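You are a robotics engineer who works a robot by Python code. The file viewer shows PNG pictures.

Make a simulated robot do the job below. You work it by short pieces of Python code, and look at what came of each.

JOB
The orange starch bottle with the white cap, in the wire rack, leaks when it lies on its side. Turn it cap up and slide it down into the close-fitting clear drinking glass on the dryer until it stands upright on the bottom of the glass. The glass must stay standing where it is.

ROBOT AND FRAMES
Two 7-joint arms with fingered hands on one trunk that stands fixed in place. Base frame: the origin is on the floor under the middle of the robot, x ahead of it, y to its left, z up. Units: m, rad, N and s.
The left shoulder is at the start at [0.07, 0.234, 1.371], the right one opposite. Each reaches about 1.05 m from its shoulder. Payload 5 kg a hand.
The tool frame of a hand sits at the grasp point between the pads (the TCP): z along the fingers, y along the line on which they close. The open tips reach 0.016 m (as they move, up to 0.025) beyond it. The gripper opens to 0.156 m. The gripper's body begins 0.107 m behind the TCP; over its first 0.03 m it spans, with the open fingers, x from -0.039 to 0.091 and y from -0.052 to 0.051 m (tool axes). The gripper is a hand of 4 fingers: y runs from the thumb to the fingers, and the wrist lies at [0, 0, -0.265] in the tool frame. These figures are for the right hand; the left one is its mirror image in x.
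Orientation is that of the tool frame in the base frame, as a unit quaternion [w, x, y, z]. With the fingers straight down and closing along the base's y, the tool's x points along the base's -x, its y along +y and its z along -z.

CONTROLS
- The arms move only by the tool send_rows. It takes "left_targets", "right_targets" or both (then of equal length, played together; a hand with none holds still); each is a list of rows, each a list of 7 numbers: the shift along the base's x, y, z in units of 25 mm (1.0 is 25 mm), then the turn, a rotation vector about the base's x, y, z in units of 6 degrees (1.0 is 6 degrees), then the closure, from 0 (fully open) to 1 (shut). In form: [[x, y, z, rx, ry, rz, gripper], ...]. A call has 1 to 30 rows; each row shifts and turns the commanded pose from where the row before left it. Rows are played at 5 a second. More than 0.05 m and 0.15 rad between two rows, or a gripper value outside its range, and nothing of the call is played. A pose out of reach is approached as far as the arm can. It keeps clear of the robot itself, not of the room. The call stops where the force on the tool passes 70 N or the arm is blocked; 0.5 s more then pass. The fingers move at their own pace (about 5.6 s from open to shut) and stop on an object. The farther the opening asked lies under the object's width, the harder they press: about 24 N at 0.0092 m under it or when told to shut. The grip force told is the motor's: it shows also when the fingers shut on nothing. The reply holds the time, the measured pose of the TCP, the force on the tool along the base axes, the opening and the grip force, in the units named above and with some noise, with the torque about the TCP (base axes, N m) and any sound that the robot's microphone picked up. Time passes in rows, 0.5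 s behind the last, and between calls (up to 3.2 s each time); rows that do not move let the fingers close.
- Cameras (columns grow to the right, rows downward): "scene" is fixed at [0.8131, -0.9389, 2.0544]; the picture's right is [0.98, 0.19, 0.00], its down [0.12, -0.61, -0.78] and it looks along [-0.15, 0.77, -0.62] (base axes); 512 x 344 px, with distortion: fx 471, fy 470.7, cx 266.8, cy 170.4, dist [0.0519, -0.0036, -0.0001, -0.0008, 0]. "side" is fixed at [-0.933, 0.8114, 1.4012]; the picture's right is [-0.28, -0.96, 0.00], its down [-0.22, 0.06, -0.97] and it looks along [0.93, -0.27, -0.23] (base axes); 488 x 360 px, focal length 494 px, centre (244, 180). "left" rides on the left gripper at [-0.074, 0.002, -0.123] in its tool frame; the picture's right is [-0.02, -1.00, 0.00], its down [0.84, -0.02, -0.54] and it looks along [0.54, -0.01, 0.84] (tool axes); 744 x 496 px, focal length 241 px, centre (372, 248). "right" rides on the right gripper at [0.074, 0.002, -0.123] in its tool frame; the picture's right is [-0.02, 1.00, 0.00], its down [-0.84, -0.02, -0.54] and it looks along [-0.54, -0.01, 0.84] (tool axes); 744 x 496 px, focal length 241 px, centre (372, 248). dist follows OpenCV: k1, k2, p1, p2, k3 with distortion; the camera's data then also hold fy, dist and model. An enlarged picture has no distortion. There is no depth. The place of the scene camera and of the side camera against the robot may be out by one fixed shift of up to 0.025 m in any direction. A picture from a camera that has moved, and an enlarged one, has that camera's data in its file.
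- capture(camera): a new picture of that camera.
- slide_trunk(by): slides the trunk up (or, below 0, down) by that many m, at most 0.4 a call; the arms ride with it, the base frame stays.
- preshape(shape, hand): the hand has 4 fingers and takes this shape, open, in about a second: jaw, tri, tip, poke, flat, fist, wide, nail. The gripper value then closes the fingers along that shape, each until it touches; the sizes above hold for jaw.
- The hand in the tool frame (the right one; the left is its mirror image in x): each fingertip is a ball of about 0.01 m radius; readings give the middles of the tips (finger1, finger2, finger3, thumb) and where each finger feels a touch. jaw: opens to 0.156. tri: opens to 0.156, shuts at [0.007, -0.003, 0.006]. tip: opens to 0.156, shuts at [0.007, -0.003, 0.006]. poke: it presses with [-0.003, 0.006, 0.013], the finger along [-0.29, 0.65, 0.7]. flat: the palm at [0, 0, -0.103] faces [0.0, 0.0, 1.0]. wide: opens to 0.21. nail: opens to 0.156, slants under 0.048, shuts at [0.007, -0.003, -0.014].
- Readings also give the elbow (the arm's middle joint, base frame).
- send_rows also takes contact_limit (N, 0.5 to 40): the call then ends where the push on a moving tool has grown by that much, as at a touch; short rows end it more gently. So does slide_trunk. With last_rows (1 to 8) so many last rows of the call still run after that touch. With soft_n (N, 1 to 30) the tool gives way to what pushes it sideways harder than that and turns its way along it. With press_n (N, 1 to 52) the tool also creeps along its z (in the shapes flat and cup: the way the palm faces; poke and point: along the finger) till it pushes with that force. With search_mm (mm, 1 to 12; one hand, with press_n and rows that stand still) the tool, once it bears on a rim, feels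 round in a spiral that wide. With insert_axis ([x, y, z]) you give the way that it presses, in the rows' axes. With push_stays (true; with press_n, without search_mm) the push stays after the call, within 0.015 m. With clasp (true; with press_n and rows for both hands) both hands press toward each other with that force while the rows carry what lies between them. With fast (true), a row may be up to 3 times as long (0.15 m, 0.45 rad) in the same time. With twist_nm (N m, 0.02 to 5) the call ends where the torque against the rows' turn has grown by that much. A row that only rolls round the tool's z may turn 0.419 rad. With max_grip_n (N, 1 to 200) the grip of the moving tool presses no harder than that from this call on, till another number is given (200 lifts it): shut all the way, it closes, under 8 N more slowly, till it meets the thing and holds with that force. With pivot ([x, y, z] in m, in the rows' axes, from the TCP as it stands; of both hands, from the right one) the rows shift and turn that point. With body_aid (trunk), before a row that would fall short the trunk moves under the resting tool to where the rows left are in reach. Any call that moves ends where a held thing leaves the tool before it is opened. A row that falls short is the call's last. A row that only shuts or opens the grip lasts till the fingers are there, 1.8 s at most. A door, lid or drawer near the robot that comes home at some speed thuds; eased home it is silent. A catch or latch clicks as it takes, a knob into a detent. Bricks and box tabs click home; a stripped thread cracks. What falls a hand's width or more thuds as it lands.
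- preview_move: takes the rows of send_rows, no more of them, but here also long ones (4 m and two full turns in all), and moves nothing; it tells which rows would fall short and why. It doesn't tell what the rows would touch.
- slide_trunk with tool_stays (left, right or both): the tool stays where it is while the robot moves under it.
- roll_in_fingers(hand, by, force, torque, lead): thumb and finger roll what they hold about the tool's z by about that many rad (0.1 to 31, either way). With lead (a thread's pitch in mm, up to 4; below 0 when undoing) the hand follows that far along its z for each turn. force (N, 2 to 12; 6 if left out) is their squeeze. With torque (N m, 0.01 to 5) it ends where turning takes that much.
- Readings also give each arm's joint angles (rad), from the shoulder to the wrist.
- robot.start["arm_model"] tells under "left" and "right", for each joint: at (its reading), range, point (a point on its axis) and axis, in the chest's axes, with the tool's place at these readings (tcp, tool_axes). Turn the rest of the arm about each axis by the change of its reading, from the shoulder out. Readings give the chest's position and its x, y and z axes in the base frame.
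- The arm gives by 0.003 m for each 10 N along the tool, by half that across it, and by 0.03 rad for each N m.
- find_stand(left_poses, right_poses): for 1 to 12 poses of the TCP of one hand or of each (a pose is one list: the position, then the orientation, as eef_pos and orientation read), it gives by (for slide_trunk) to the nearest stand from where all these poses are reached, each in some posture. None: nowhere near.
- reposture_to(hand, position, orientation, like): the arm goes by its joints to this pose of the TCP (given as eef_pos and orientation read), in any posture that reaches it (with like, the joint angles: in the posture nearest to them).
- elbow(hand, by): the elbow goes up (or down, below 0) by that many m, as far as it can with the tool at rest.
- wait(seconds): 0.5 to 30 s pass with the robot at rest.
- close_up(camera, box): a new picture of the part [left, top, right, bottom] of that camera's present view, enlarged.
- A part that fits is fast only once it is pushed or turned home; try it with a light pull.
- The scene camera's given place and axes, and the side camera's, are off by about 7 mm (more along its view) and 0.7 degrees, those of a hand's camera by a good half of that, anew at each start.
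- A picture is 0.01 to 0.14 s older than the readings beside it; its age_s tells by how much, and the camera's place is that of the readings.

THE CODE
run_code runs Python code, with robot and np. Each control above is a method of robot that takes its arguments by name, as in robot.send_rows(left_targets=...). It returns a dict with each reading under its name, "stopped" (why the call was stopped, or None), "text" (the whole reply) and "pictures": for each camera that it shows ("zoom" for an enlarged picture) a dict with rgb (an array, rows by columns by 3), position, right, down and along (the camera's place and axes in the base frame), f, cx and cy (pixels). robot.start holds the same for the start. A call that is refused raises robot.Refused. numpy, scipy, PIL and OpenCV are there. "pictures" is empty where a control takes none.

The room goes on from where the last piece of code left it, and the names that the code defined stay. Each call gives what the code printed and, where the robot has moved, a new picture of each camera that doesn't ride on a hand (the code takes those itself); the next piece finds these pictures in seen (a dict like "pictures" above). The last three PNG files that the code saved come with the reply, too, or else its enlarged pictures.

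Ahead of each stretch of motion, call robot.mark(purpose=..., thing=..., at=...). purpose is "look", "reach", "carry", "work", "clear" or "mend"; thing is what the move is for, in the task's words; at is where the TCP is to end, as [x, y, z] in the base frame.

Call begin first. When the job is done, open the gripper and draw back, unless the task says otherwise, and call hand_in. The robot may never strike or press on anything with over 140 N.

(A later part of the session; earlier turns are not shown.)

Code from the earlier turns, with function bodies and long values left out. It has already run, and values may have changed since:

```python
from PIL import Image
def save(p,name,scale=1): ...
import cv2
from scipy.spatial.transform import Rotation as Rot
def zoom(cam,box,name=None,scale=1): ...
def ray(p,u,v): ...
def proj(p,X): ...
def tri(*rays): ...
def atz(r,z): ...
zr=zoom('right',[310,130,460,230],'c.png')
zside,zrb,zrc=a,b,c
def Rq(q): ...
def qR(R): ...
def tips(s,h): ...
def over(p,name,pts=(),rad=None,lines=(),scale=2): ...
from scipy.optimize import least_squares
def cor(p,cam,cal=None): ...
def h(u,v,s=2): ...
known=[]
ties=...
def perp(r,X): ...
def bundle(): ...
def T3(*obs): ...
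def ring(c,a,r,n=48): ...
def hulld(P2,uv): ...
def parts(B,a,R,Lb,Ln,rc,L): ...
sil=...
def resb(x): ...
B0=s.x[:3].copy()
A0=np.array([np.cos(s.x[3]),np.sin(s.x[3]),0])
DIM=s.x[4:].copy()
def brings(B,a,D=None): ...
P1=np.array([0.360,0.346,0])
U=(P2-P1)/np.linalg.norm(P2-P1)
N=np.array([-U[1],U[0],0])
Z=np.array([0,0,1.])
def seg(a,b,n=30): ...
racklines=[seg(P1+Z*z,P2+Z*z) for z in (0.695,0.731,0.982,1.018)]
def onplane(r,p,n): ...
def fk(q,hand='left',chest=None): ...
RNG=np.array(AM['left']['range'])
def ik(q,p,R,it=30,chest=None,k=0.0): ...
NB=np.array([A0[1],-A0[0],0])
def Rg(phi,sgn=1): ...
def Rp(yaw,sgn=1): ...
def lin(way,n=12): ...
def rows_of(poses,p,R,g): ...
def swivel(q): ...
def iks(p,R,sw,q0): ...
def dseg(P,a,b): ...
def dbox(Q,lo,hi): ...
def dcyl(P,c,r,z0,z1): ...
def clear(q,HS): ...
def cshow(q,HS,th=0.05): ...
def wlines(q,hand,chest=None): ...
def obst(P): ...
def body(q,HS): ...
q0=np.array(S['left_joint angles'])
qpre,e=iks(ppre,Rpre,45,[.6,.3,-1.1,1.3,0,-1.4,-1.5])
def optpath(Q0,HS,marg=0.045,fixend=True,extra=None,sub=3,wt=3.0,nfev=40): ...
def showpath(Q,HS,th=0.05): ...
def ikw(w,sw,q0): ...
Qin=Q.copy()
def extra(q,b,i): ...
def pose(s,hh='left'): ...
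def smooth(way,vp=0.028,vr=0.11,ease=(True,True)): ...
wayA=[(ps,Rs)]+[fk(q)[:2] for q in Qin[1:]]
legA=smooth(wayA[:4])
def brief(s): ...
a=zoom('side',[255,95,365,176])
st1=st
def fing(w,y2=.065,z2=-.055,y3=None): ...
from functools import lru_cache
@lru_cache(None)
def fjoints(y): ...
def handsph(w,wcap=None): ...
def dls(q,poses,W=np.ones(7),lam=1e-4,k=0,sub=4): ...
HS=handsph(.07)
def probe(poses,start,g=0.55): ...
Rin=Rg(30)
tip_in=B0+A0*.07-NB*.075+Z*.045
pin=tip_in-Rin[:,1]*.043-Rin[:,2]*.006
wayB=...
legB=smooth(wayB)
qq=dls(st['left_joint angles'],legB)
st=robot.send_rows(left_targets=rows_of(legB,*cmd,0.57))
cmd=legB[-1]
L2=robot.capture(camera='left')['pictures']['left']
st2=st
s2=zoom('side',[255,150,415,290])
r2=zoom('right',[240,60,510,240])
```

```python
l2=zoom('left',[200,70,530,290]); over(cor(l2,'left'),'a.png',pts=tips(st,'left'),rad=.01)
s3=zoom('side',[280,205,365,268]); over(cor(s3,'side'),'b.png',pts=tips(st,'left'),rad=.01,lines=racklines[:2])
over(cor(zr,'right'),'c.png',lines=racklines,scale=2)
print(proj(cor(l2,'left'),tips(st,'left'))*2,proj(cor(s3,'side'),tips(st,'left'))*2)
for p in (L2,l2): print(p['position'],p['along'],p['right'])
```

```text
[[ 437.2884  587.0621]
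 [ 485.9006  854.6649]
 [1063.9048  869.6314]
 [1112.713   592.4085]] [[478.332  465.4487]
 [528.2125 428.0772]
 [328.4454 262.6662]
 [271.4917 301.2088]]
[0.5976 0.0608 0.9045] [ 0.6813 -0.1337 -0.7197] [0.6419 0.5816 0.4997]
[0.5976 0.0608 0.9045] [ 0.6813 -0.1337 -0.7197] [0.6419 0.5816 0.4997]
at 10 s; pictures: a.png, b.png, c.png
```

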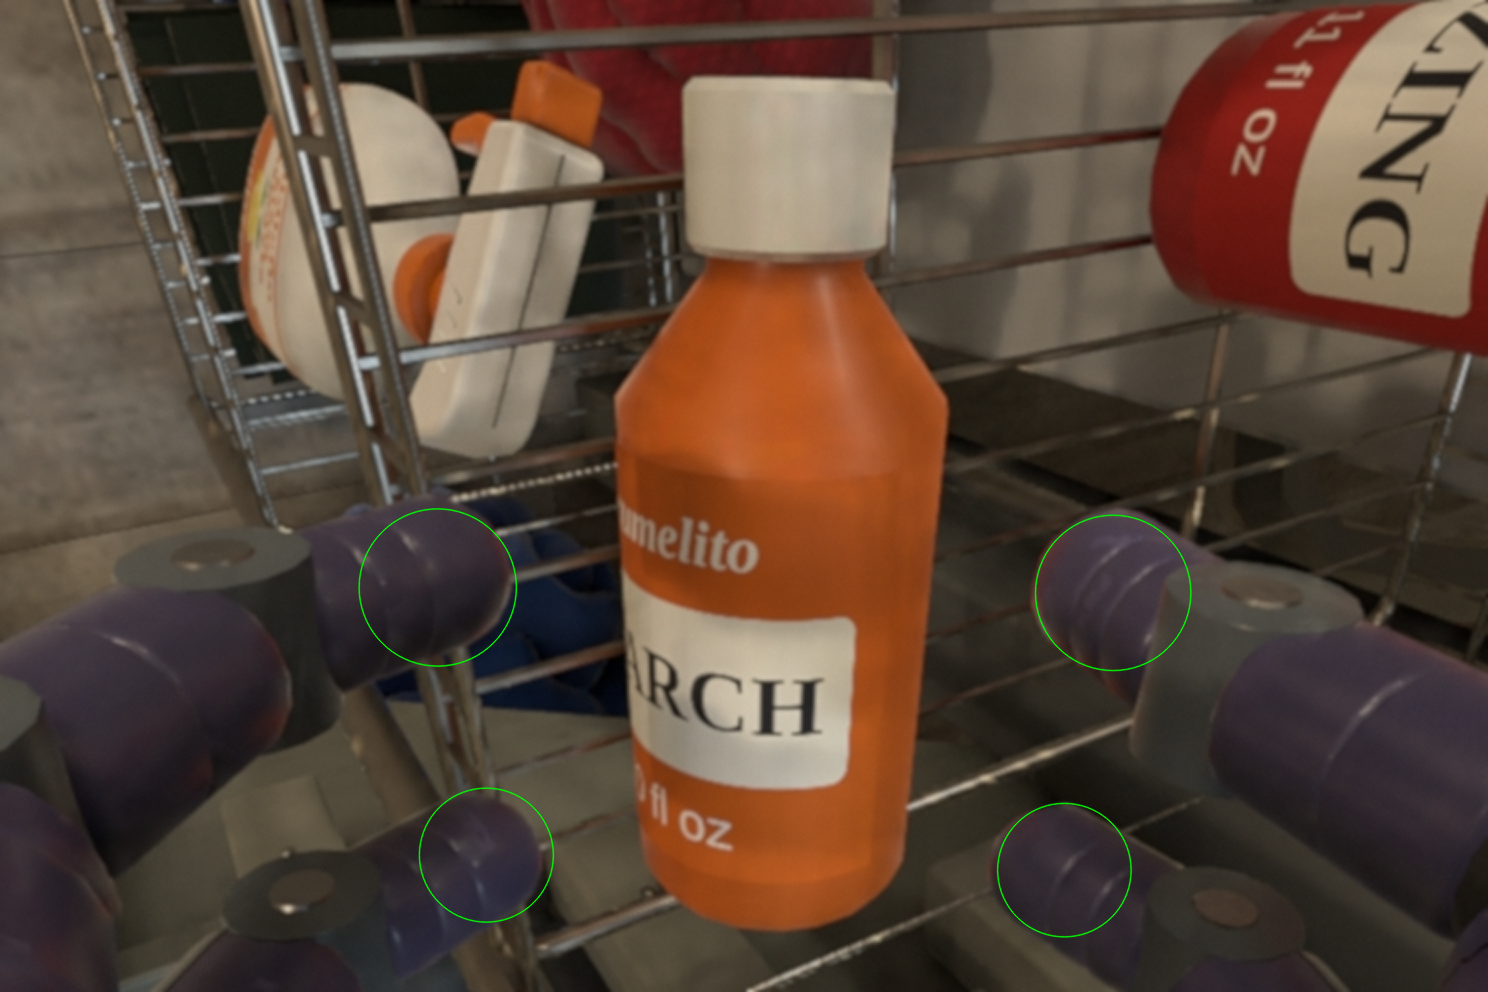

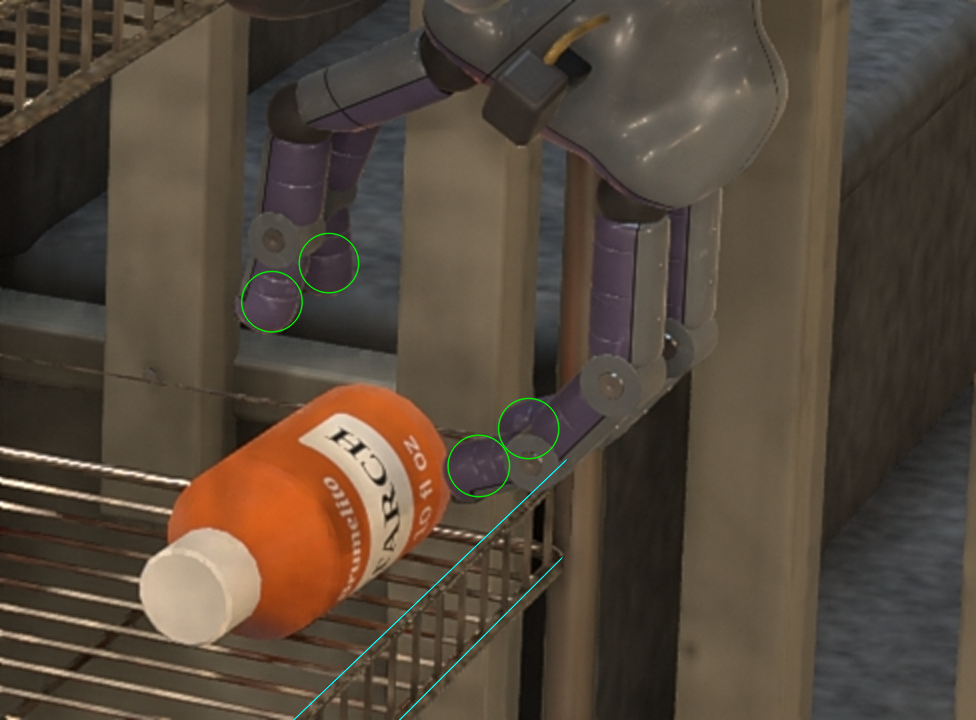

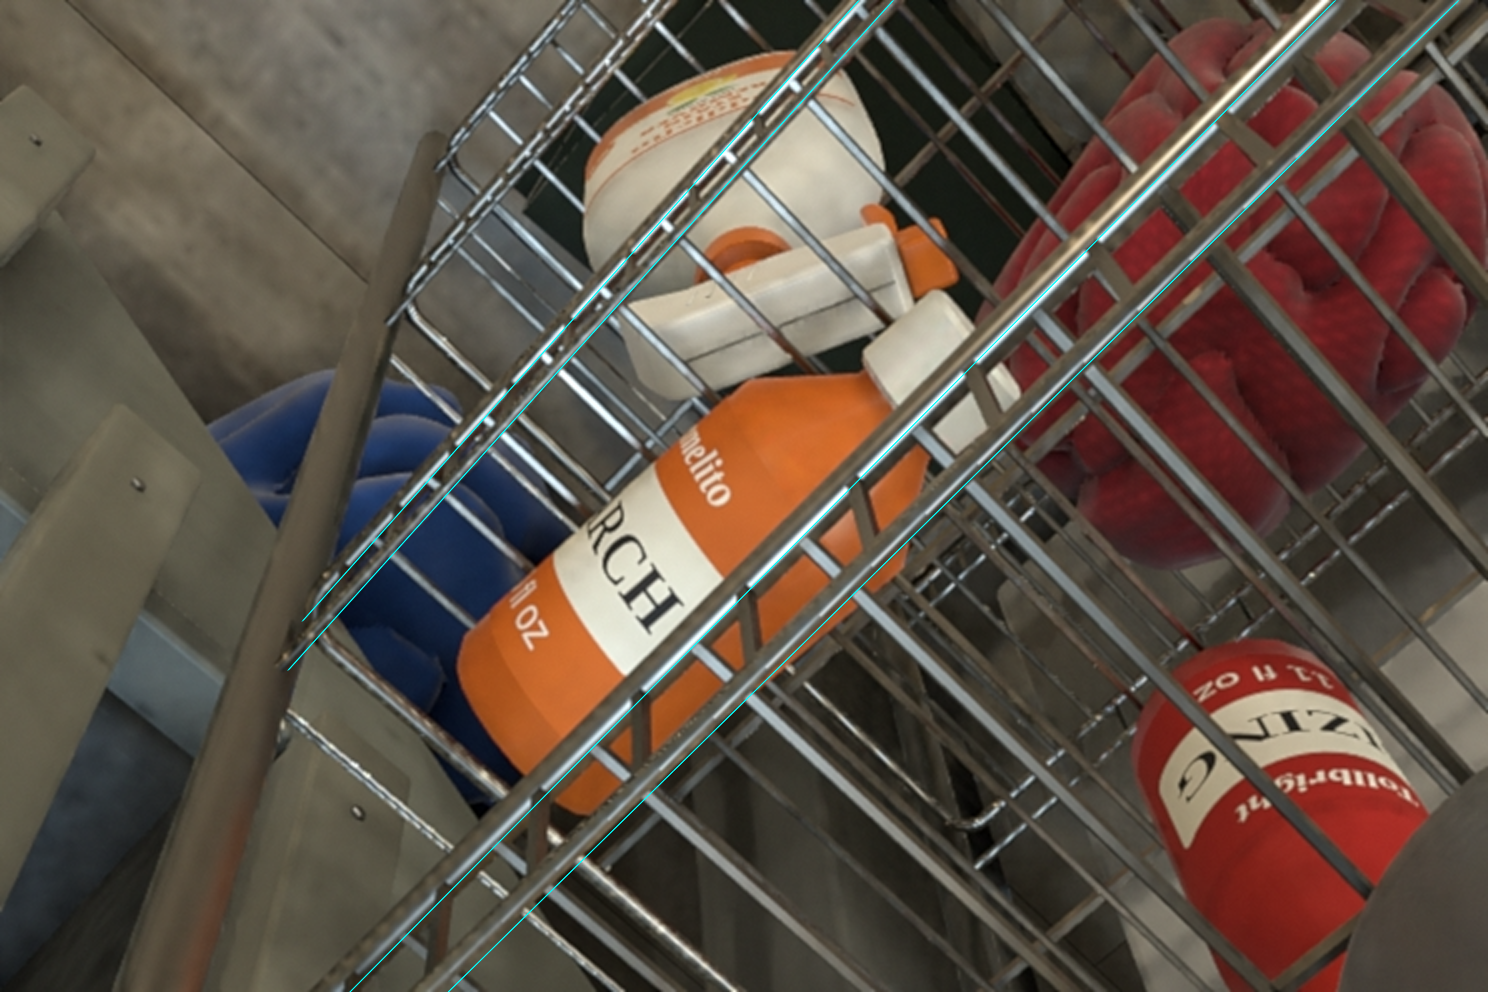

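```python
p2,R2=pose(st2)
nom=np.array([[-.022,.0433,.006],[.022,.0433,.006],[.022,-.0433,.006],[-.022,-.0433,.006]])
T2=p2+nom@R2.T
for X,u in zip(T2,[(432,580),(480,858),(1058,868),(1108,587)]): known.append((l2,'left',X,h(*u),.0007))
for X,u in zip(T2,[(475,468),(527,429),(328,263),(269,301)]): known.append((s3,'side',X,h(*u),.001))
for X,u in zip(tips(st1,'left')[1:3],[(481,659),(696,470)]): known.append((a,'side',X,h(*u),.001))
ties['H'].append((l2,'left',h(790,707))); ties['Z'].append((l2,'left',h(719,833)))
ties['G']=[(l2,'left',h(1378,240)),(zr,'right',h(1203,778))]
bundle()
sil=[(cor(zside,'side'),)+sil[0][1:],(cor(zr,'right'),)+sil[1][1:],
(cor(l2,'left'),np.array([(705,270),(660,333),(622,386),(615,415),(622,580),(632,720),(643,855),(680,905),(780,930),(870,905),(904,855),(920,690),(936,530),(948,415),(942,389),(905,332),(867,274)])/2,np.array([(683,90),(685,170),(687,240),(720,76),(790,77),(860,80),(893,97),(892,170),(888,240),(720,258),(790,262),(860,260)])/2)]
def parts(B,a,R,Lb,Ln,rc,L):
    return np.vstack([ring(B,a,R-0.004),ring(B+a*0.005,a,R),ring(B+a*Lb,a,R),ring(B+a*Ln,a,rc-0.004)]),np.vstack([ring(B+a*Ln,a,rc-.0015),ring(B+a*(Ln+.002),a,rc),ring(B+a*(L-0.002),a,rc),ring(B+a*L,a,rc-0.0015)])
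s=least_squares(resb,[*B0,2.279,*DIM],x_scale=0.01,diff_step=1e-4)
print(s.x,np.degrees(s.x[3]),s.fun.round(1))
B0=s.x[:3].copy(); A0=np.array([np.cos(s.x[3]),np.sin(s.x[3]),0]); DIM=s.x[4:].copy(); NB=np.array([A0[1],-A0[0],0])
def fitline(obs,x0):
    def r(x):
        a_=P1+U*.42+N*x[0]+Z*x[1]; v=U+N*x[2]
        out=[x[2]*.3]
        for p,c,u in obs:
            o,d=ray(cor(p,c),*u); n=np.cross(d,v); out.append((o-a_)@n/np.linalg.norm(n))
        return out
    s=least_squares(r,[*x0,0],x_scale=.01); return s.x,s.fun
print('rail',fitline([(l2,'left',h(312,0)),(l2,'left',h(416,490)),(l2,'left',h(484,790)),(zside,'side',h(400,708)),(zside,'side',h(760,374)),(zr,'right',h(300,648)),(zr,'right',h(760,133))],[0,.731]))
print('floorwire',fitline([(l2,'left',h(257,0)),(l2,'left',h(378,490)),(l2,'left',h(450,790)),(zside,'side',h(535,715)),(zside,'side',h(770,490)),(zr,'right',h(420,483)),(zr,'right',h(820,40))],[0,.695]))
print('topwire',fitline([(zr,'right',h(340,985)),(zr,'right',h(1320,0)),(s3,'side',h(0,143)),(s3,'side',h(215,5))],[0,.982]))
print('bottle n',[(B0+A0*s_-P1)@N for s_ in (0,.04,.095,.14)])
```

```text
scene [ 0.0111  0.0078  0.0154 -0.0072 -0.0069 -0.0085]
side [ 0.0107  0.006   0.0165  0.0049  0.0082 -0.0023]
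left [ 0.0014  0.0005 -0.0022  0.0027 -0.0016  0.0023]
right [ 0.0017  0.0012  0.     -0.0045 -0.0026  0.0065]
cost 17.809767809075996 shift [0.0101 0.0064 0.0148]
rim (array([0.6416, 0.7581, 1.0064]), [0.0, 0.0])
gbot (array([0.6413, 0.758 , 0.9256]), [0.0, 0.0])
button (array([0.5807, 0.3153, 0.8361]), [0.0012, 0.0004, 0.0008])
browncap (array([0.6232, 0.2759, 1.1724]), [0.0008, 0.0012, 0.0014])
H (array([0.728 , 0.0517, 0.7564]), [0.0005, 0.0007, 0.0007, 0.001])
Z (array([0.7384, 0.0219, 0.7483]), [0.0005, 0.0003, 0.0001, 0.0005])
G (array([0.7772, 0.1893, 0.7607]), [0.0004, 0.0004])
[0.7739 0.0175 0.7284 2.2794 0.0302 0.1025 0.1262 0.0167 0.1512] 130.5992462527587 [-0.6 -0.3 -0.8 -0.5 -0.7 -1.5 -1.1 -0.4  0.7  0.6  0.  -0.3 -0.1  0.1 -0.4  0.3 -0.2 -0.4  0.3  0.2  0.6  0.5 -0.1 -0.4 -0.  -0.5  0.4 -0.4 -0.5 -0.   0.8
 -1.4 -0.4  0.3 -0.7 -0.1 -0.4  0.1  0.   0.1  0.3 -1.2 -0.5  0.   0.3  0.8  0.3 -0.1  1.5  1.1  1.9  0.5  0.2  0.1  0.1  0.5 -0.1 -0.8  0.4  0.2  0.1 -0.
  0.  -0.1 -0.3  0.6  0.8 -0.4 -0.7 -0.4]
rail (array([-0.0021,  0.7306, -0.0026]), array([-0.0008, -0.0013,  0.0004,  0.0012, -0.0009,  0.0009, -0.0006,  0.0003]))
floorwire (array([-0.0023,  0.6966, -0.0033]), array([-0.001 , -0.0004,  0.0005,  0.0019, -0.0008,  0.0008, -0.0008, -0.0012]))
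topwire (array([-0.0013,  0.9804, -0.0005]), array([-0.0002,  0.0003, -0.0003,  0.    , -0.    ]))
bottle n [np.float64(0.05767814732075529), np.float64(0.06095243903532112), np.float64(0.065454590142849), np.float64(0.06913816832173551)]
at 10 s; pictures: none, as the robot has not moved
```

```python
P1=P1-N*0.0018
G=np.array([0.6414,0.7580,0.9256])
HS=handsph(.0665)
def tpose(s_,n_,z_,phi,y=.0433):
    R=Rg(phi); return B0+A0*s_+NB*n_+Z*z_-R[:,1]*y-R[:,2]*.006,R
def railcl(pz,HS=HS):
    P=pz[0]+HS[:,:3]@pz[1].T; return (obst(P)['rail']-HS[:,3]).min()
q=np.array(st['left_joint angles'])
for n_,s_,phi in ((-.06,.07,30),(-.05,.07,30),(-.04,.07,30),(-.035,.074,30),(-.03,.081,30),(-.025,.089,30.5),(-.02,.097,31.5),(-.015,.105,32.3),(-.01,.113,33.2),(-.006,.119,34)):
    for z_ in np.arange(.04,-.0165,-.0005):
        if railcl(tpose(s_,n_,z_,phi))<.0045: break
    pz=tpose(s_,n_,z_,phi); q=dls(q,[pz])[-1]
    print(n_,round(z_,4),'beta %.0f'%np.degrees(np.arcsin(z_/.0402)),'d %.4f'%(n_+np.sqrt(.0402**2-z_**2)),cshow(q,HS,.035))
```

```text
-0.06 0.0185 beta 27 d -0.0243 {'top': (0.032, 29), 'rail': (0.004, 89)}
-0.05 0.0145 beta 21 d -0.0125 {'top': (0.022, 29), 'rail': (0.004, 88)}
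-0.04 0.0105 beta 15 d -0.0012 {'top': (0.013, 29), 'floor': (0.031, 63), 'rail': (0.004, 87)}
-0.035 0.0085 beta 12 d 0.0043 {'top': (0.009, 29), 'floor': (0.029, 63), 'rail': (0.004, 86)}
-0.03 0.0055 beta 8 d 0.0098 {'top': (0.006, 29), 'floor': (0.026, 89), 'rail': (0.004, 86)}
-0.025 -0.0 beta -0 d 0.0152 {'top': (0.007, 29), 'floor': (0.02, 63), 'rail': (0.004, 85)}
-0.02 -0.0055 beta -8 d 0.0198 {'top': (0.008, 28), 'floor': (0.015, 63), 'rail': (0.004, 84), 'hoop': (0.031, 2)}
-0.015 -0.0105 beta -15 d 0.0238 {'top': (0.007, 28), 'floor': (0.01, 63), 'rail': (0.004, 83), 'hoop': (0.028, 2)}
-0.01 -0.015 beta -22 d 0.0273 {'top': (0.009, 28), 'floor': (0.005, 89), 'rail': (0.004, 82), 'hoop': (0.025, 2), 'red': (0.033, 47)}
-0.006 -0.016 beta -23 d 0.0309 {'top': (0.009, 28), 'floor': (0.004, 89), 'rail': (0.006, 82), 'hoop': (0.023, 2), 'red': (0.03, 47)}
at 10 s; pictures: none, as the robot has not moved
```

```python
qn=np.array(st['left_joint angles']); f=fk(qn,chest=st['chest position'])
print('fk vs reading',f[0]-p2)
o,d=ray(cor(r2,'right'),*h(297,535,1.5)); c=f[2][5]; ax=f[3][5]
t=np.linalg.lstsq(np.stack([d,-ax],1),c-o,rcond=None)[0]; print('cap along axis',t[1],np.linalg.norm(o+d*t[0]-c-ax*t[1]))
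Pb,rb,_,_=body(qn,HS); rc_=cor(r2,'right'); im=over(rc_,None,scale=1.5)
for X,r in zip(Pb[10:35],rb[10:35]):
    u=proj(rc_,X)[0]*1.5; cv2.circle(im,(int(u[0]),int(u[1])),int(r*rc_['f']/((X-rc_['position'])@rc_['along'])*1.5),(0,255,0),1)
Image.fromarray(im).save('a.png')
keys=[(.062,-.058,.026,30.3),(.06,-.044,.014,30.6),(.07,-.038,.0098,30.8),(.084,-.032,.0062,31.2),(.096,-.026,.0008,31.7),(.106,-.019,-.0065,32.6),(.114,-.012,-.0125,33.5),(.119,-.0065,-.0155,34.2)]
scoop=[tpose(*k) for k in keys]
for k,q in zip(keys,dls(qn,scoop)): print(k,cshow(q,HS,.035))
print(robot.preview_move(left_targets=rows_of(scoop,p2,R2,.57))['text'])
for i in range(3):
    c_=robot.capture(camera='left'); print(c_['pictures']['left']['position'],c_['pictures']['left']['along'],[k for k in c_])
```

```text
fk vs reading [ 0.0011 -0.001   0.0011]
cap along axis -0.033014821868198166 0.0015958526951758095
(0.062, -0.058, 0.026, 30.3) {'top': (0.026, 34), 'rail': (0.012, 89)}
(0.06, -0.044, 0.014, 30.6) {'top': (0.02, 29), 'floor': (0.034, 63), 'rail': (0.006, 88), 'hoop': (0.033, 37)}
(0.07, -0.038, 0.0098, 30.8) {'top': (0.015, 29), 'floor': (0.03, 89), 'rail': (0.004, 87)}
(0.084, -0.032, 0.0062, 31.2) {'top': (0.011, 29), 'floor': (0.027, 63), 'rail': (0.003, 86)}
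(0.096, -0.026, 0.0008, 31.7) {'top': (0.011, 29), 'floor': (0.021, 89), 'rail': (0.004, 85), 'hoop': (0.03, 2)}
(0.106, -0.019, -0.0065, 32.6) {'top': (0.011, 28), 'floor': (0.014, 63), 'rail': (0.004, 84), 'hoop': (0.026, 2)}
(0.114, -0.012, -0.0125, 33.5) {'top': (0.01, 28), 'floor': (0.008, 63), 'rail': (0.004, 83), 'hoop': (0.024, 2)}
(0.119, -0.0065, -0.0155, 34.2) {'top': (0.01, 28), 'floor': (0.005, 63), 'rail': (0.005, 82), 'hoop': (0.023, 2), 'red': (0.031, 47)}
every row is in reach
left fingertips at the last pose, as now bent (base frame): [[0.677, 0.12, 0.714], [0.706, 0.086, 0.714], [0.76, 0.132, 0.762], [0.732, 0.166, 0.762]]
[0.5976 0.0608 0.9045] [ 0.6813 -0.1337 -0.7197] ['stopped', 'text', 'taken', 'pictures']
[0.5976 0.0608 0.9045] [ 0.6813 -0.1337 -0.7197] ['stopped', 'text', 'taken', 'pictures']
[0.5976 0.0608 0.9045] [ 0.6813 -0.1337 -0.7197] ['stopped', 'text', 'taken', 'pictures']
at 10 s; pictures: scene, side, a.png
```

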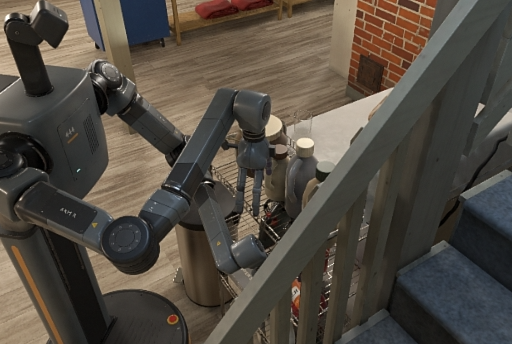

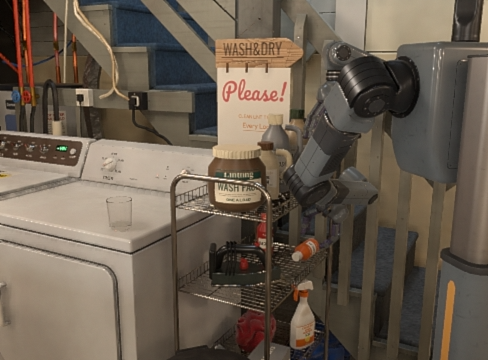

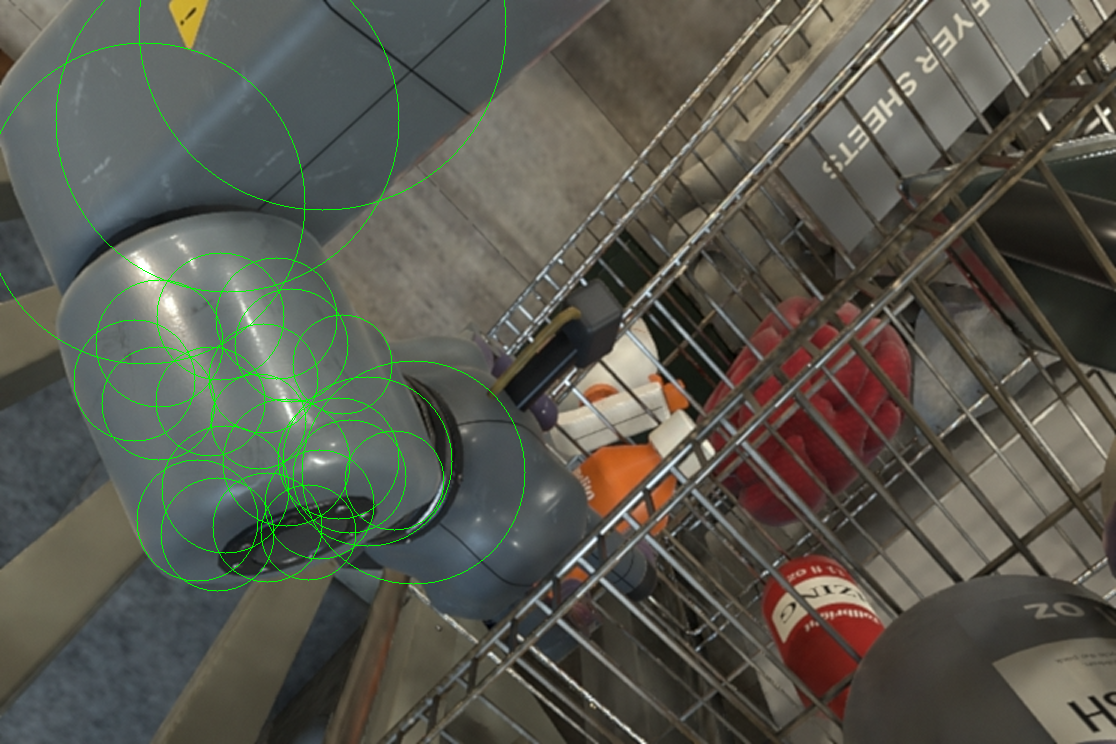

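```python
robot.mark(purpose='reach',thing='orange starch bottle',at=[float(v) for v in scoop[-1][0]])
part=lin([cmd,scoop[0]],2)+scoop[1:5]
st=robot.send_rows(left_targets=rows_of(part,*cmd,0.57),contact_limit=6); cmd=part[-1]
brief(st); print(cmd[0],cshow(st['left_joint angles'],HS))
def look(Bx,Ax,box=[280,205,365,268]):
    global lz,sz,rz
    lz=zoom('left',[170,100,575,370]); over(cor(lz,'left'),'a.png',lines=brings(Bx,Ax),scale=1.5)
    sz=zoom('side',box); over(cor(sz,'side'),'b.png',lines=brings(Bx,Ax))
    rz=zoom('right',[310,130,490,250]); over(cor(rz,'right'),'c.png',lines=brings(Bx,Ax),scale=1.5)
look(B0+NB*.014,A0)
```

```text
stopped: None t 13.4
  left_eef_pos [0.7161, 0.0928, 0.7579]
  left_orientation [-0.248, 0.873, -0.403, 0.114]
  left_force [0.4, -0.3, 0.1]
  left_moment [0.0, -0.01, 0.02]
  left_gripper_width 0.0668
  left_grasp_force 0.1
  left_shape jaw
  left_fingertips [[-0.0209, 0.0436, 0.0055], [0.0216, 0.0429, 0.0064], [0.0221, -0.0435, 0.0057], [-0.0215, -0.0428, 0.0066]]
  left_joint angles [0.686, 0.202, -1.293, 1.098, 0.188, -1.318, -1.356]
  left_elbow [0.299, 0.272, 1.1049]
  chest position [0.0006, -0.0005, 1.3723]
  swivel 48 ["left joints allow a turn about the tool's z of: [2.094, -3.491]"]
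[0.7172 0.0954 0.7571] {'top': (0.013, 29), 'floor': (0.021, 89), 'rail': (0.002, 86), 'hoop': (0.031, 2)}
at 14 s; pictures: scene, side, a.png, b.png, c.png
```

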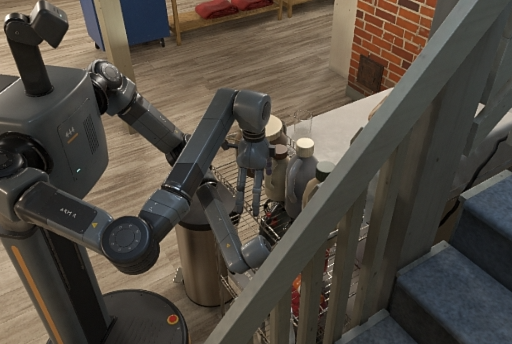

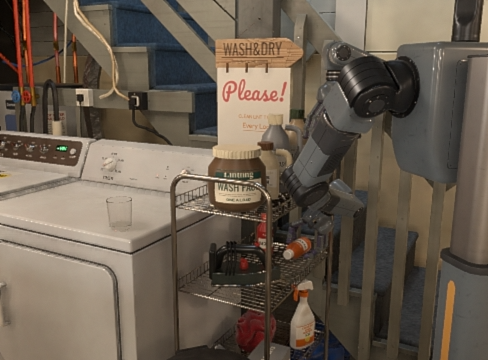

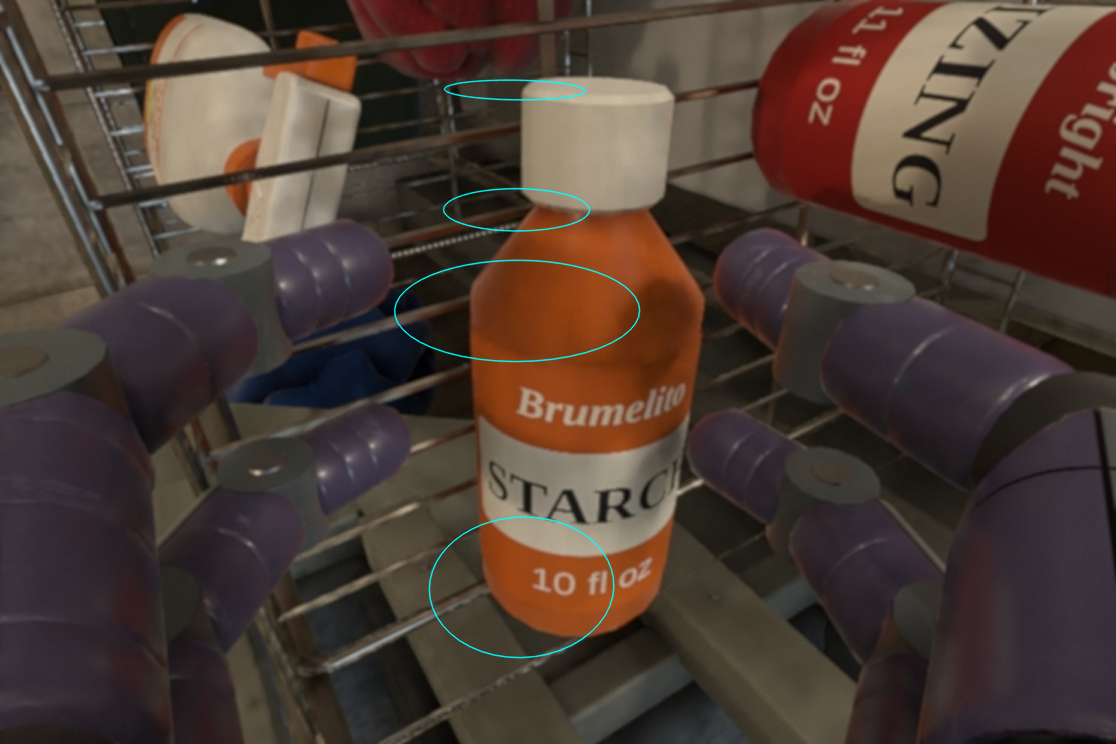

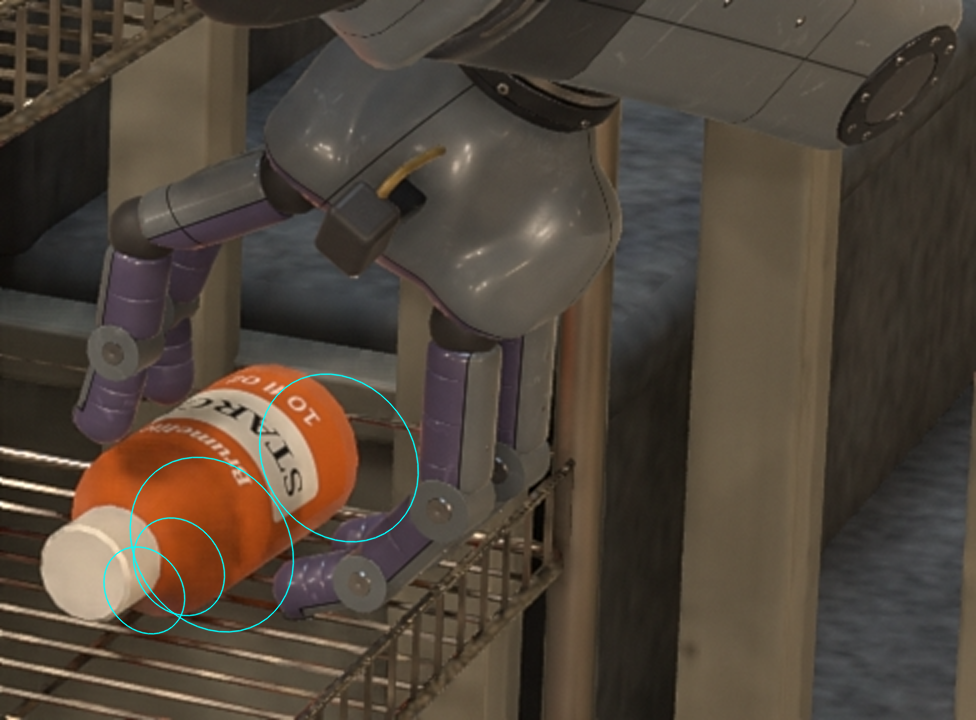

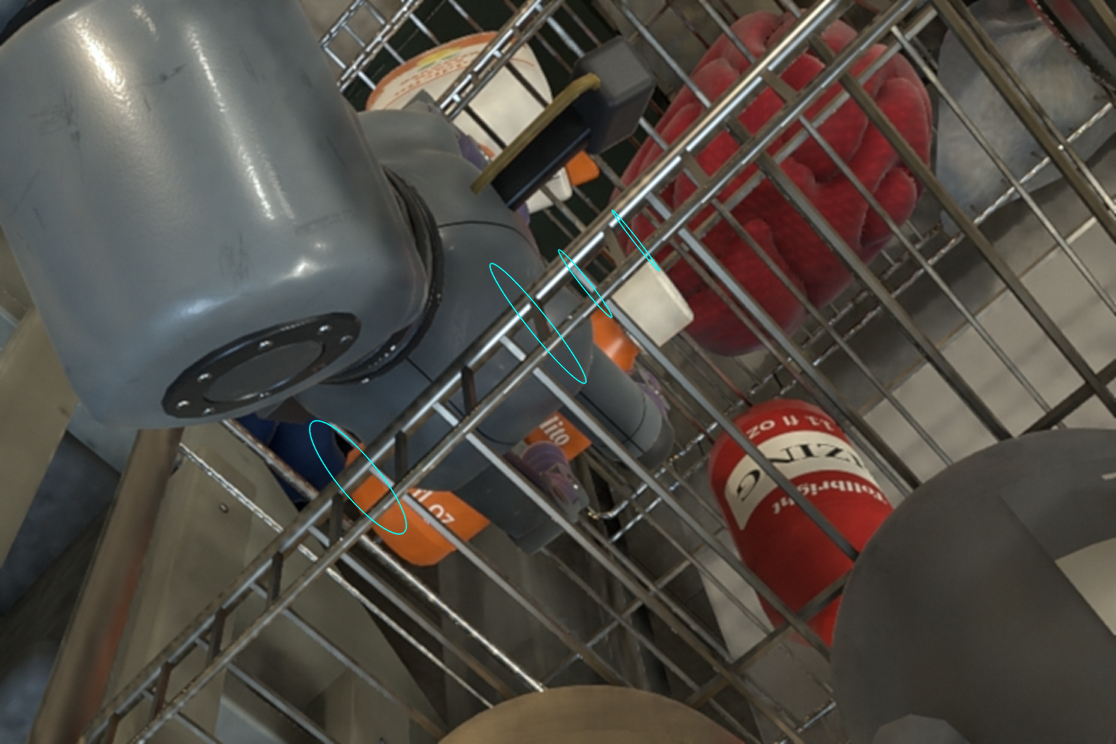

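```python
look(B0+NB*.035,A0)
```

```text
at 14 s; pictures: a.png, b.png, c.png
```

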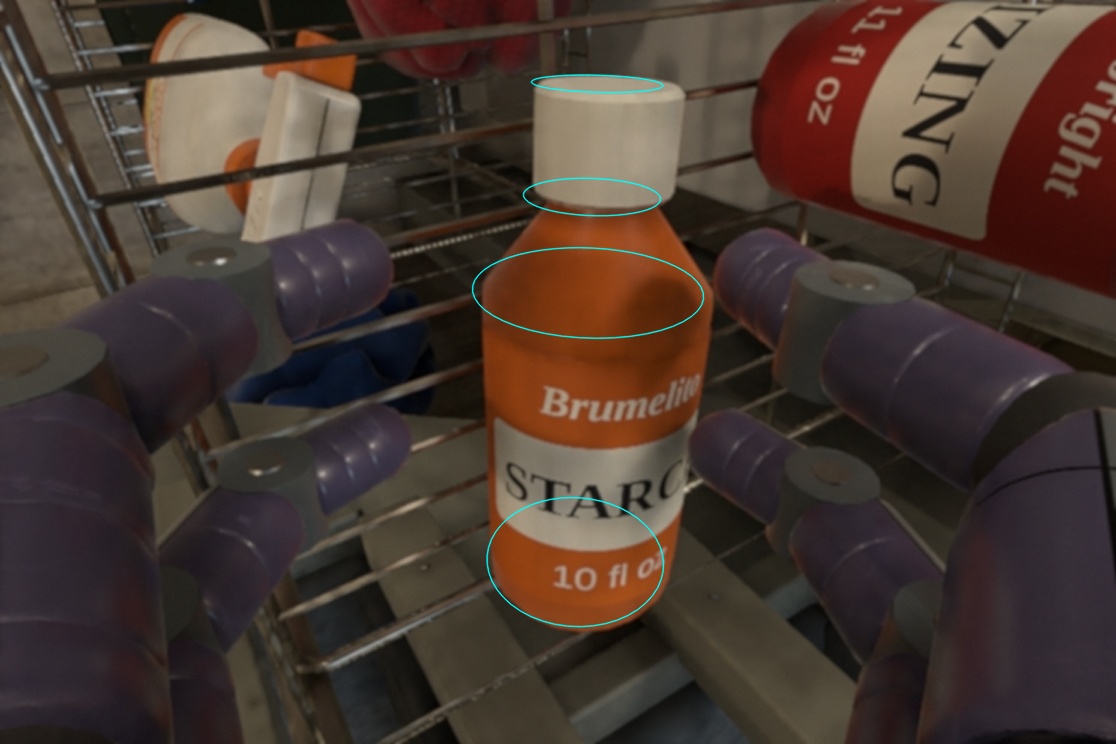

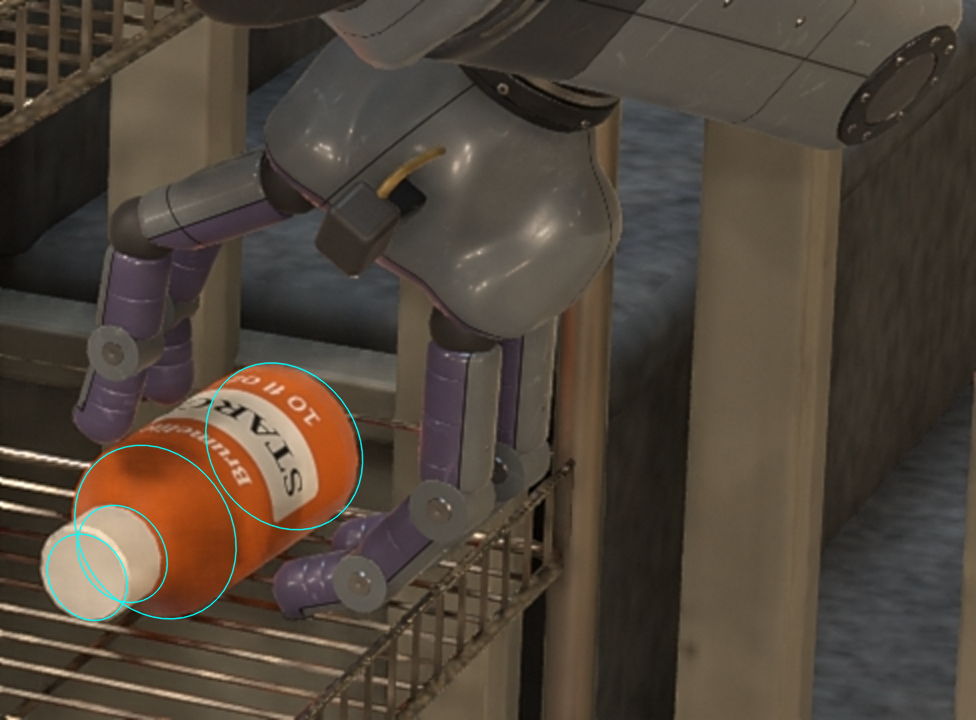

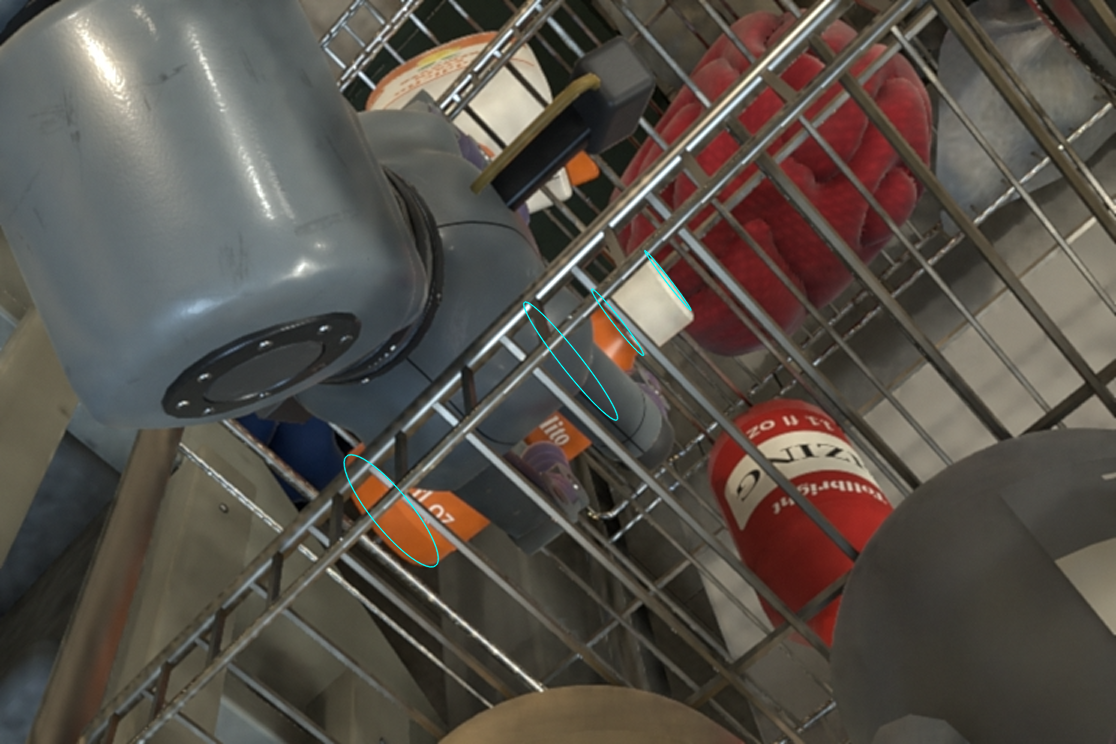

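```python
c_=robot.capture(camera='left'); print(c_['taken'],c_['text'],c_['pictures']['left']['position'],lz['position'],lz['age_s'])
def campose(p):
    # tool pose implied by a hand picture's camera data
    M0=np.stack([L2['right'],L2['down'],L2['along']],1); M=np.stack([p['right'],p['down'],p['along']],1)
    R=M@M0.T@R2; u,_,vt=np.linalg.svd(R); R=u@vt
    return p['position']-R@(R2.T@(L2['position']-p2)),R
pc,Rc=campose(lz); print('pose from cam',pc,'reading',st['left_eef_pos'],'fk',fk(st['left_joint angles'],chest=st['chest position'])[0],'cmd',cmd[0])
print('side tips pred (reading)',proj(cor(sz,'side'),pc+nom@Rc.T)*2,'(cmd)',proj(cor(sz,'side'),cmd[0]+nom@cmd[1].T)*2)
def fitpose(sils,B,A,free='plane'):
    e1=np.cross(A,Z if abs(A[2])<.9 else [1,0,0]); e1/=np.linalg.norm(e1); e2=np.cross(e1,A)
    def mk(x):
        if free=='plane': x=[x[0],x[1],0,x[2],0]
        a_=A+e1*x[3]+e2*x[4]; return B+A*x[0]+e1*x[1]+e2*x[2],a_/np.linalg.norm(a_)
    def r(x):
        b_,a_=mk(x); bo,ca=parts(b_,a_,*DIM); out=[]
        for p,u1,u2 in sils:
            k=((b_-p['position'])@p['along'])/p['f']*1000
            if len(u1): out.append(hulld(proj(p,bo),u1)*k)
            if len(u2): out.append(hulld(proj(p,ca),u2)*k)
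        return np.concatenate(out)
    s=least_squares(lambda x:r(x-1),np.ones(3 if free=='plane' else 5),x_scale=.01,diff_step=1e-5)
    return *mk(s.x-1),s.x-1,s.fun.std()
sl_=(cor(lz,'left'),np.array([(482,310),(486,420),(492,555),(530,615),(585,631),(650,610),(677,550),(695,430),(713,310),(520,245),(690,255)])/1.5,np.array([(534,100),(533,180),(684,105),(677,185),(605,76),(600,209)])/1.5)
ss_=(cor(sz,'side'),np.array([(265,364),(320,378),(357,450),(345,500),(280,555),(225,600),(74,500),(100,457)])/2,np.array([(41,565),(90,620),(160,555),(110,506),(60,530),(135,600)])/2)
for sils in ([sl_],[ss_],[sl_,ss_]): print(fitpose(sils,B0+NB*.035,A0))
im=over(cor(sz,'side'),'a.png',pts=pc+nom@Rc.T,rad=.01)
```

```text
taken [0.6179 0.1073 0.8616] [0.6179 0.1073 0.8616] 0.02
pose from cam [0.7164 0.0955 0.7575] reading [0.7161, 0.0928, 0.7579] fk [0.7155 0.093  0.7569] cmd [0.7172 0.0954 0.7571]
side tips pred (reading) [[300.0628 580.7813]
 [357.5809 539.7942]
 [163.8205 369.3937]
 [103.4476 406.4811]] (cmd) [[299.3194 581.0178]
 [356.809  539.974 ]
 [162.916  369.9512]
 [102.5712 407.1032]]
(array([0.8029, 0.0408, 0.7284]), array([-0.6413,  0.7673,  0.    ]), array([-0.0012,  0.0022,  0.0124]), np.float64(1.255693641053365))
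(array([0.8012, 0.0405, 0.7284]), array([-0.6487,  0.7611,  0.    ]), array([-0.0003,  0.0007,  0.0028]), np.float64(0.8610670319631542))
(array([0.8026, 0.0404, 0.7284]), array([-0.6427,  0.7661,  0.    ]), array([-0.0013,  0.0017,  0.0106]), np.float64(1.461484260040924))
at 14 s; pictures: a.png
```

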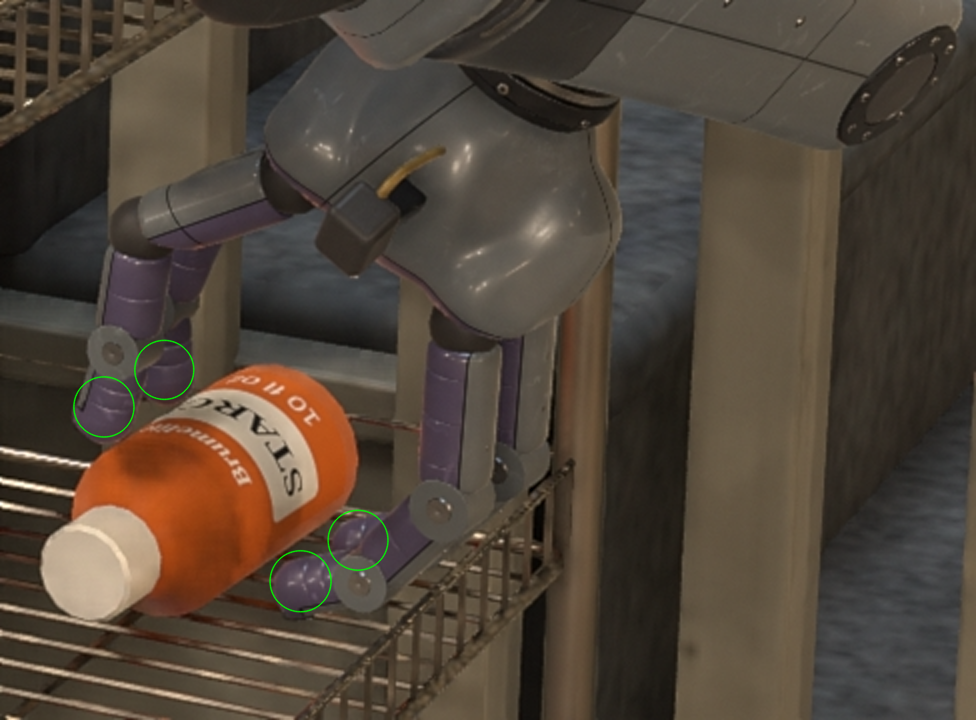

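```python
B1=np.array([0.8020,0.0405,0.7284]); A1=np.array([-0.6455,0.7638,0]); A1/=np.linalg.norm(A1); N1=np.array([A1[1],-A1[0],0])
def Rg1(phi):
    phi=np.radians(phi); z=N1*np.sin(phi)-Z*np.cos(phi); return np.stack([-A1,np.cross(z,-A1),z],1)
Rf=Rg1(35); pf=B1+A1*.119-Rf[:,2]*(.006+.008)
mid=(B1+A1*.113-Rf[:,2]*(.006+.0125)-Rf[:,1]*(-.0005),Rg1(34.2))
part=lin([cmd,mid],4)+lin([mid,(pf,Rf)],2)
for pz,q in zip(part,dls(st['left_joint angles'],part)):
    T=pz[0]+nom@pz[1].T-B1; print((T@N1).round(4),T[:,2].round(4),np.hypot(T@N1,T[:,2]).round(4),cshow(q,HS,.03))
```

```text
[-0.0582 -0.058   0.0152  0.015 ] [-0.003  -0.003   0.0433  0.0433] [0.0583 0.0581 0.0459 0.0458] {'top': (0.012, 28), 'floor': (0.017, 63), 'rail': (0.005, 85), 'hoop': (0.029, 2)}
[-0.0533 -0.0532  0.0195  0.0194] [-0.0068 -0.0068  0.0403  0.0403] [0.0537 0.0536 0.0448 0.0447] {'top': (0.01, 28), 'floor': (0.014, 63), 'rail': (0.005, 84), 'hoop': (0.028, 2)}
[-0.0484 -0.0483  0.0238  0.0238] [-0.0106 -0.0106  0.0373  0.0373] [0.0495 0.0495 0.0442 0.0442] {'top': (0.009, 28), 'floor': (0.01, 63), 'rail': (0.005, 83), 'hoop': (0.026, 2)}
[-0.0435 -0.0435  0.0282  0.0282] [-0.0144 -0.0144  0.0342  0.0342] [0.0458 0.0458 0.0443 0.0443] {'top': (0.01, 28), 'floor': (0.006, 63), 'rail': (0.006, 82), 'hoop': (0.025, 2)}
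[-0.0418 -0.0418  0.0295  0.0295] [-0.0164 -0.0164  0.0328  0.0328] [0.0448 0.0448 0.0441 0.0441] {'top': (0.011, 28), 'floor': (0.004, 89), 'rail': (0.005, 82), 'hoop': (0.024, 2), 'red': (0.029, 47)}
[-0.0401 -0.0401  0.0309  0.0309] [-0.0183 -0.0183  0.0314  0.0314] [0.044 0.044 0.044 0.044] {'top': (0.012, 27), 'floor': (0.002, 89), 'rail': (0.005, 81), 'hoop': (0.024, 2), 'red': (0.028, 47)}
at 14 s; pictures: none, as the robot has not moved
```

```python
robot.mark(purpose='reach',thing='orange starch bottle',at=[float(v) for v in pf])
st=robot.send_rows(left_targets=rows_of(part,*cmd,[.57,.57,.57,.57,.595,.595]),contact_limit=4); cmd=part[-1]
brief(st); print(cmd[0],cshow(st['left_joint angles'],HS))
```

```text
stopped: None t 15.8
  left_eef_pos [0.7182, 0.1245, 0.7401]
  left_orientation [-0.27, 0.866, -0.401, 0.126]
  left_force [-0.5, -0.5, 0.1]
  left_moment [-0.01, -0.02, 0.0]
  left_gripper_width 0.0628
  left_grasp_force 0.0
  left_shape jaw
  left_fingertips [[-0.0214, 0.0408, 0.0062], [0.0211, 0.0393, 0.0071], [0.022, -0.0412, 0.0057], [-0.0216, -0.0403, 0.0066]]
  left_joint angles [0.667, 0.241, -1.316, 1.082, 0.133, -1.262, -1.325]
  left_elbow [0.296, 0.2878, 1.1027]
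  chest position [0.0005, -0.0005, 1.3723]
  swivel 50 ["left joints allow a turn about the tool's z of: [2.269, -4.014]"]
[0.7191 0.1262 0.7399] {'top': (0.013, 28), 'floor': (0.002, 63), 'rail': (0.004, 82), 'hoop': (0.024, 2), 'red': (0.029, 47)}
at 16 s; pictures: scene, side
```

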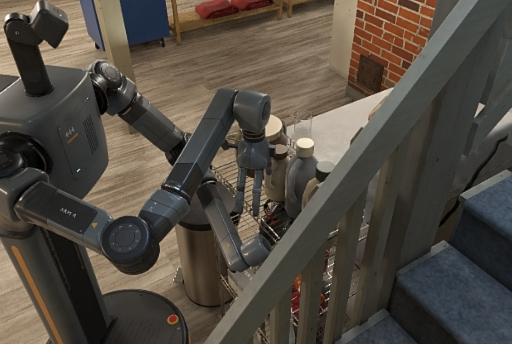

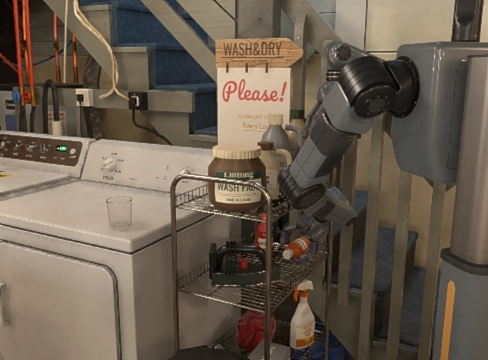

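```python
look(B1,A1); print(campose(lz)[0],cmd[0])
```

```text
[0.7179 0.1259 0.7393] [0.7191 0.1262 0.7399]
at 16 s; pictures: a.png, b.png, c.png
```

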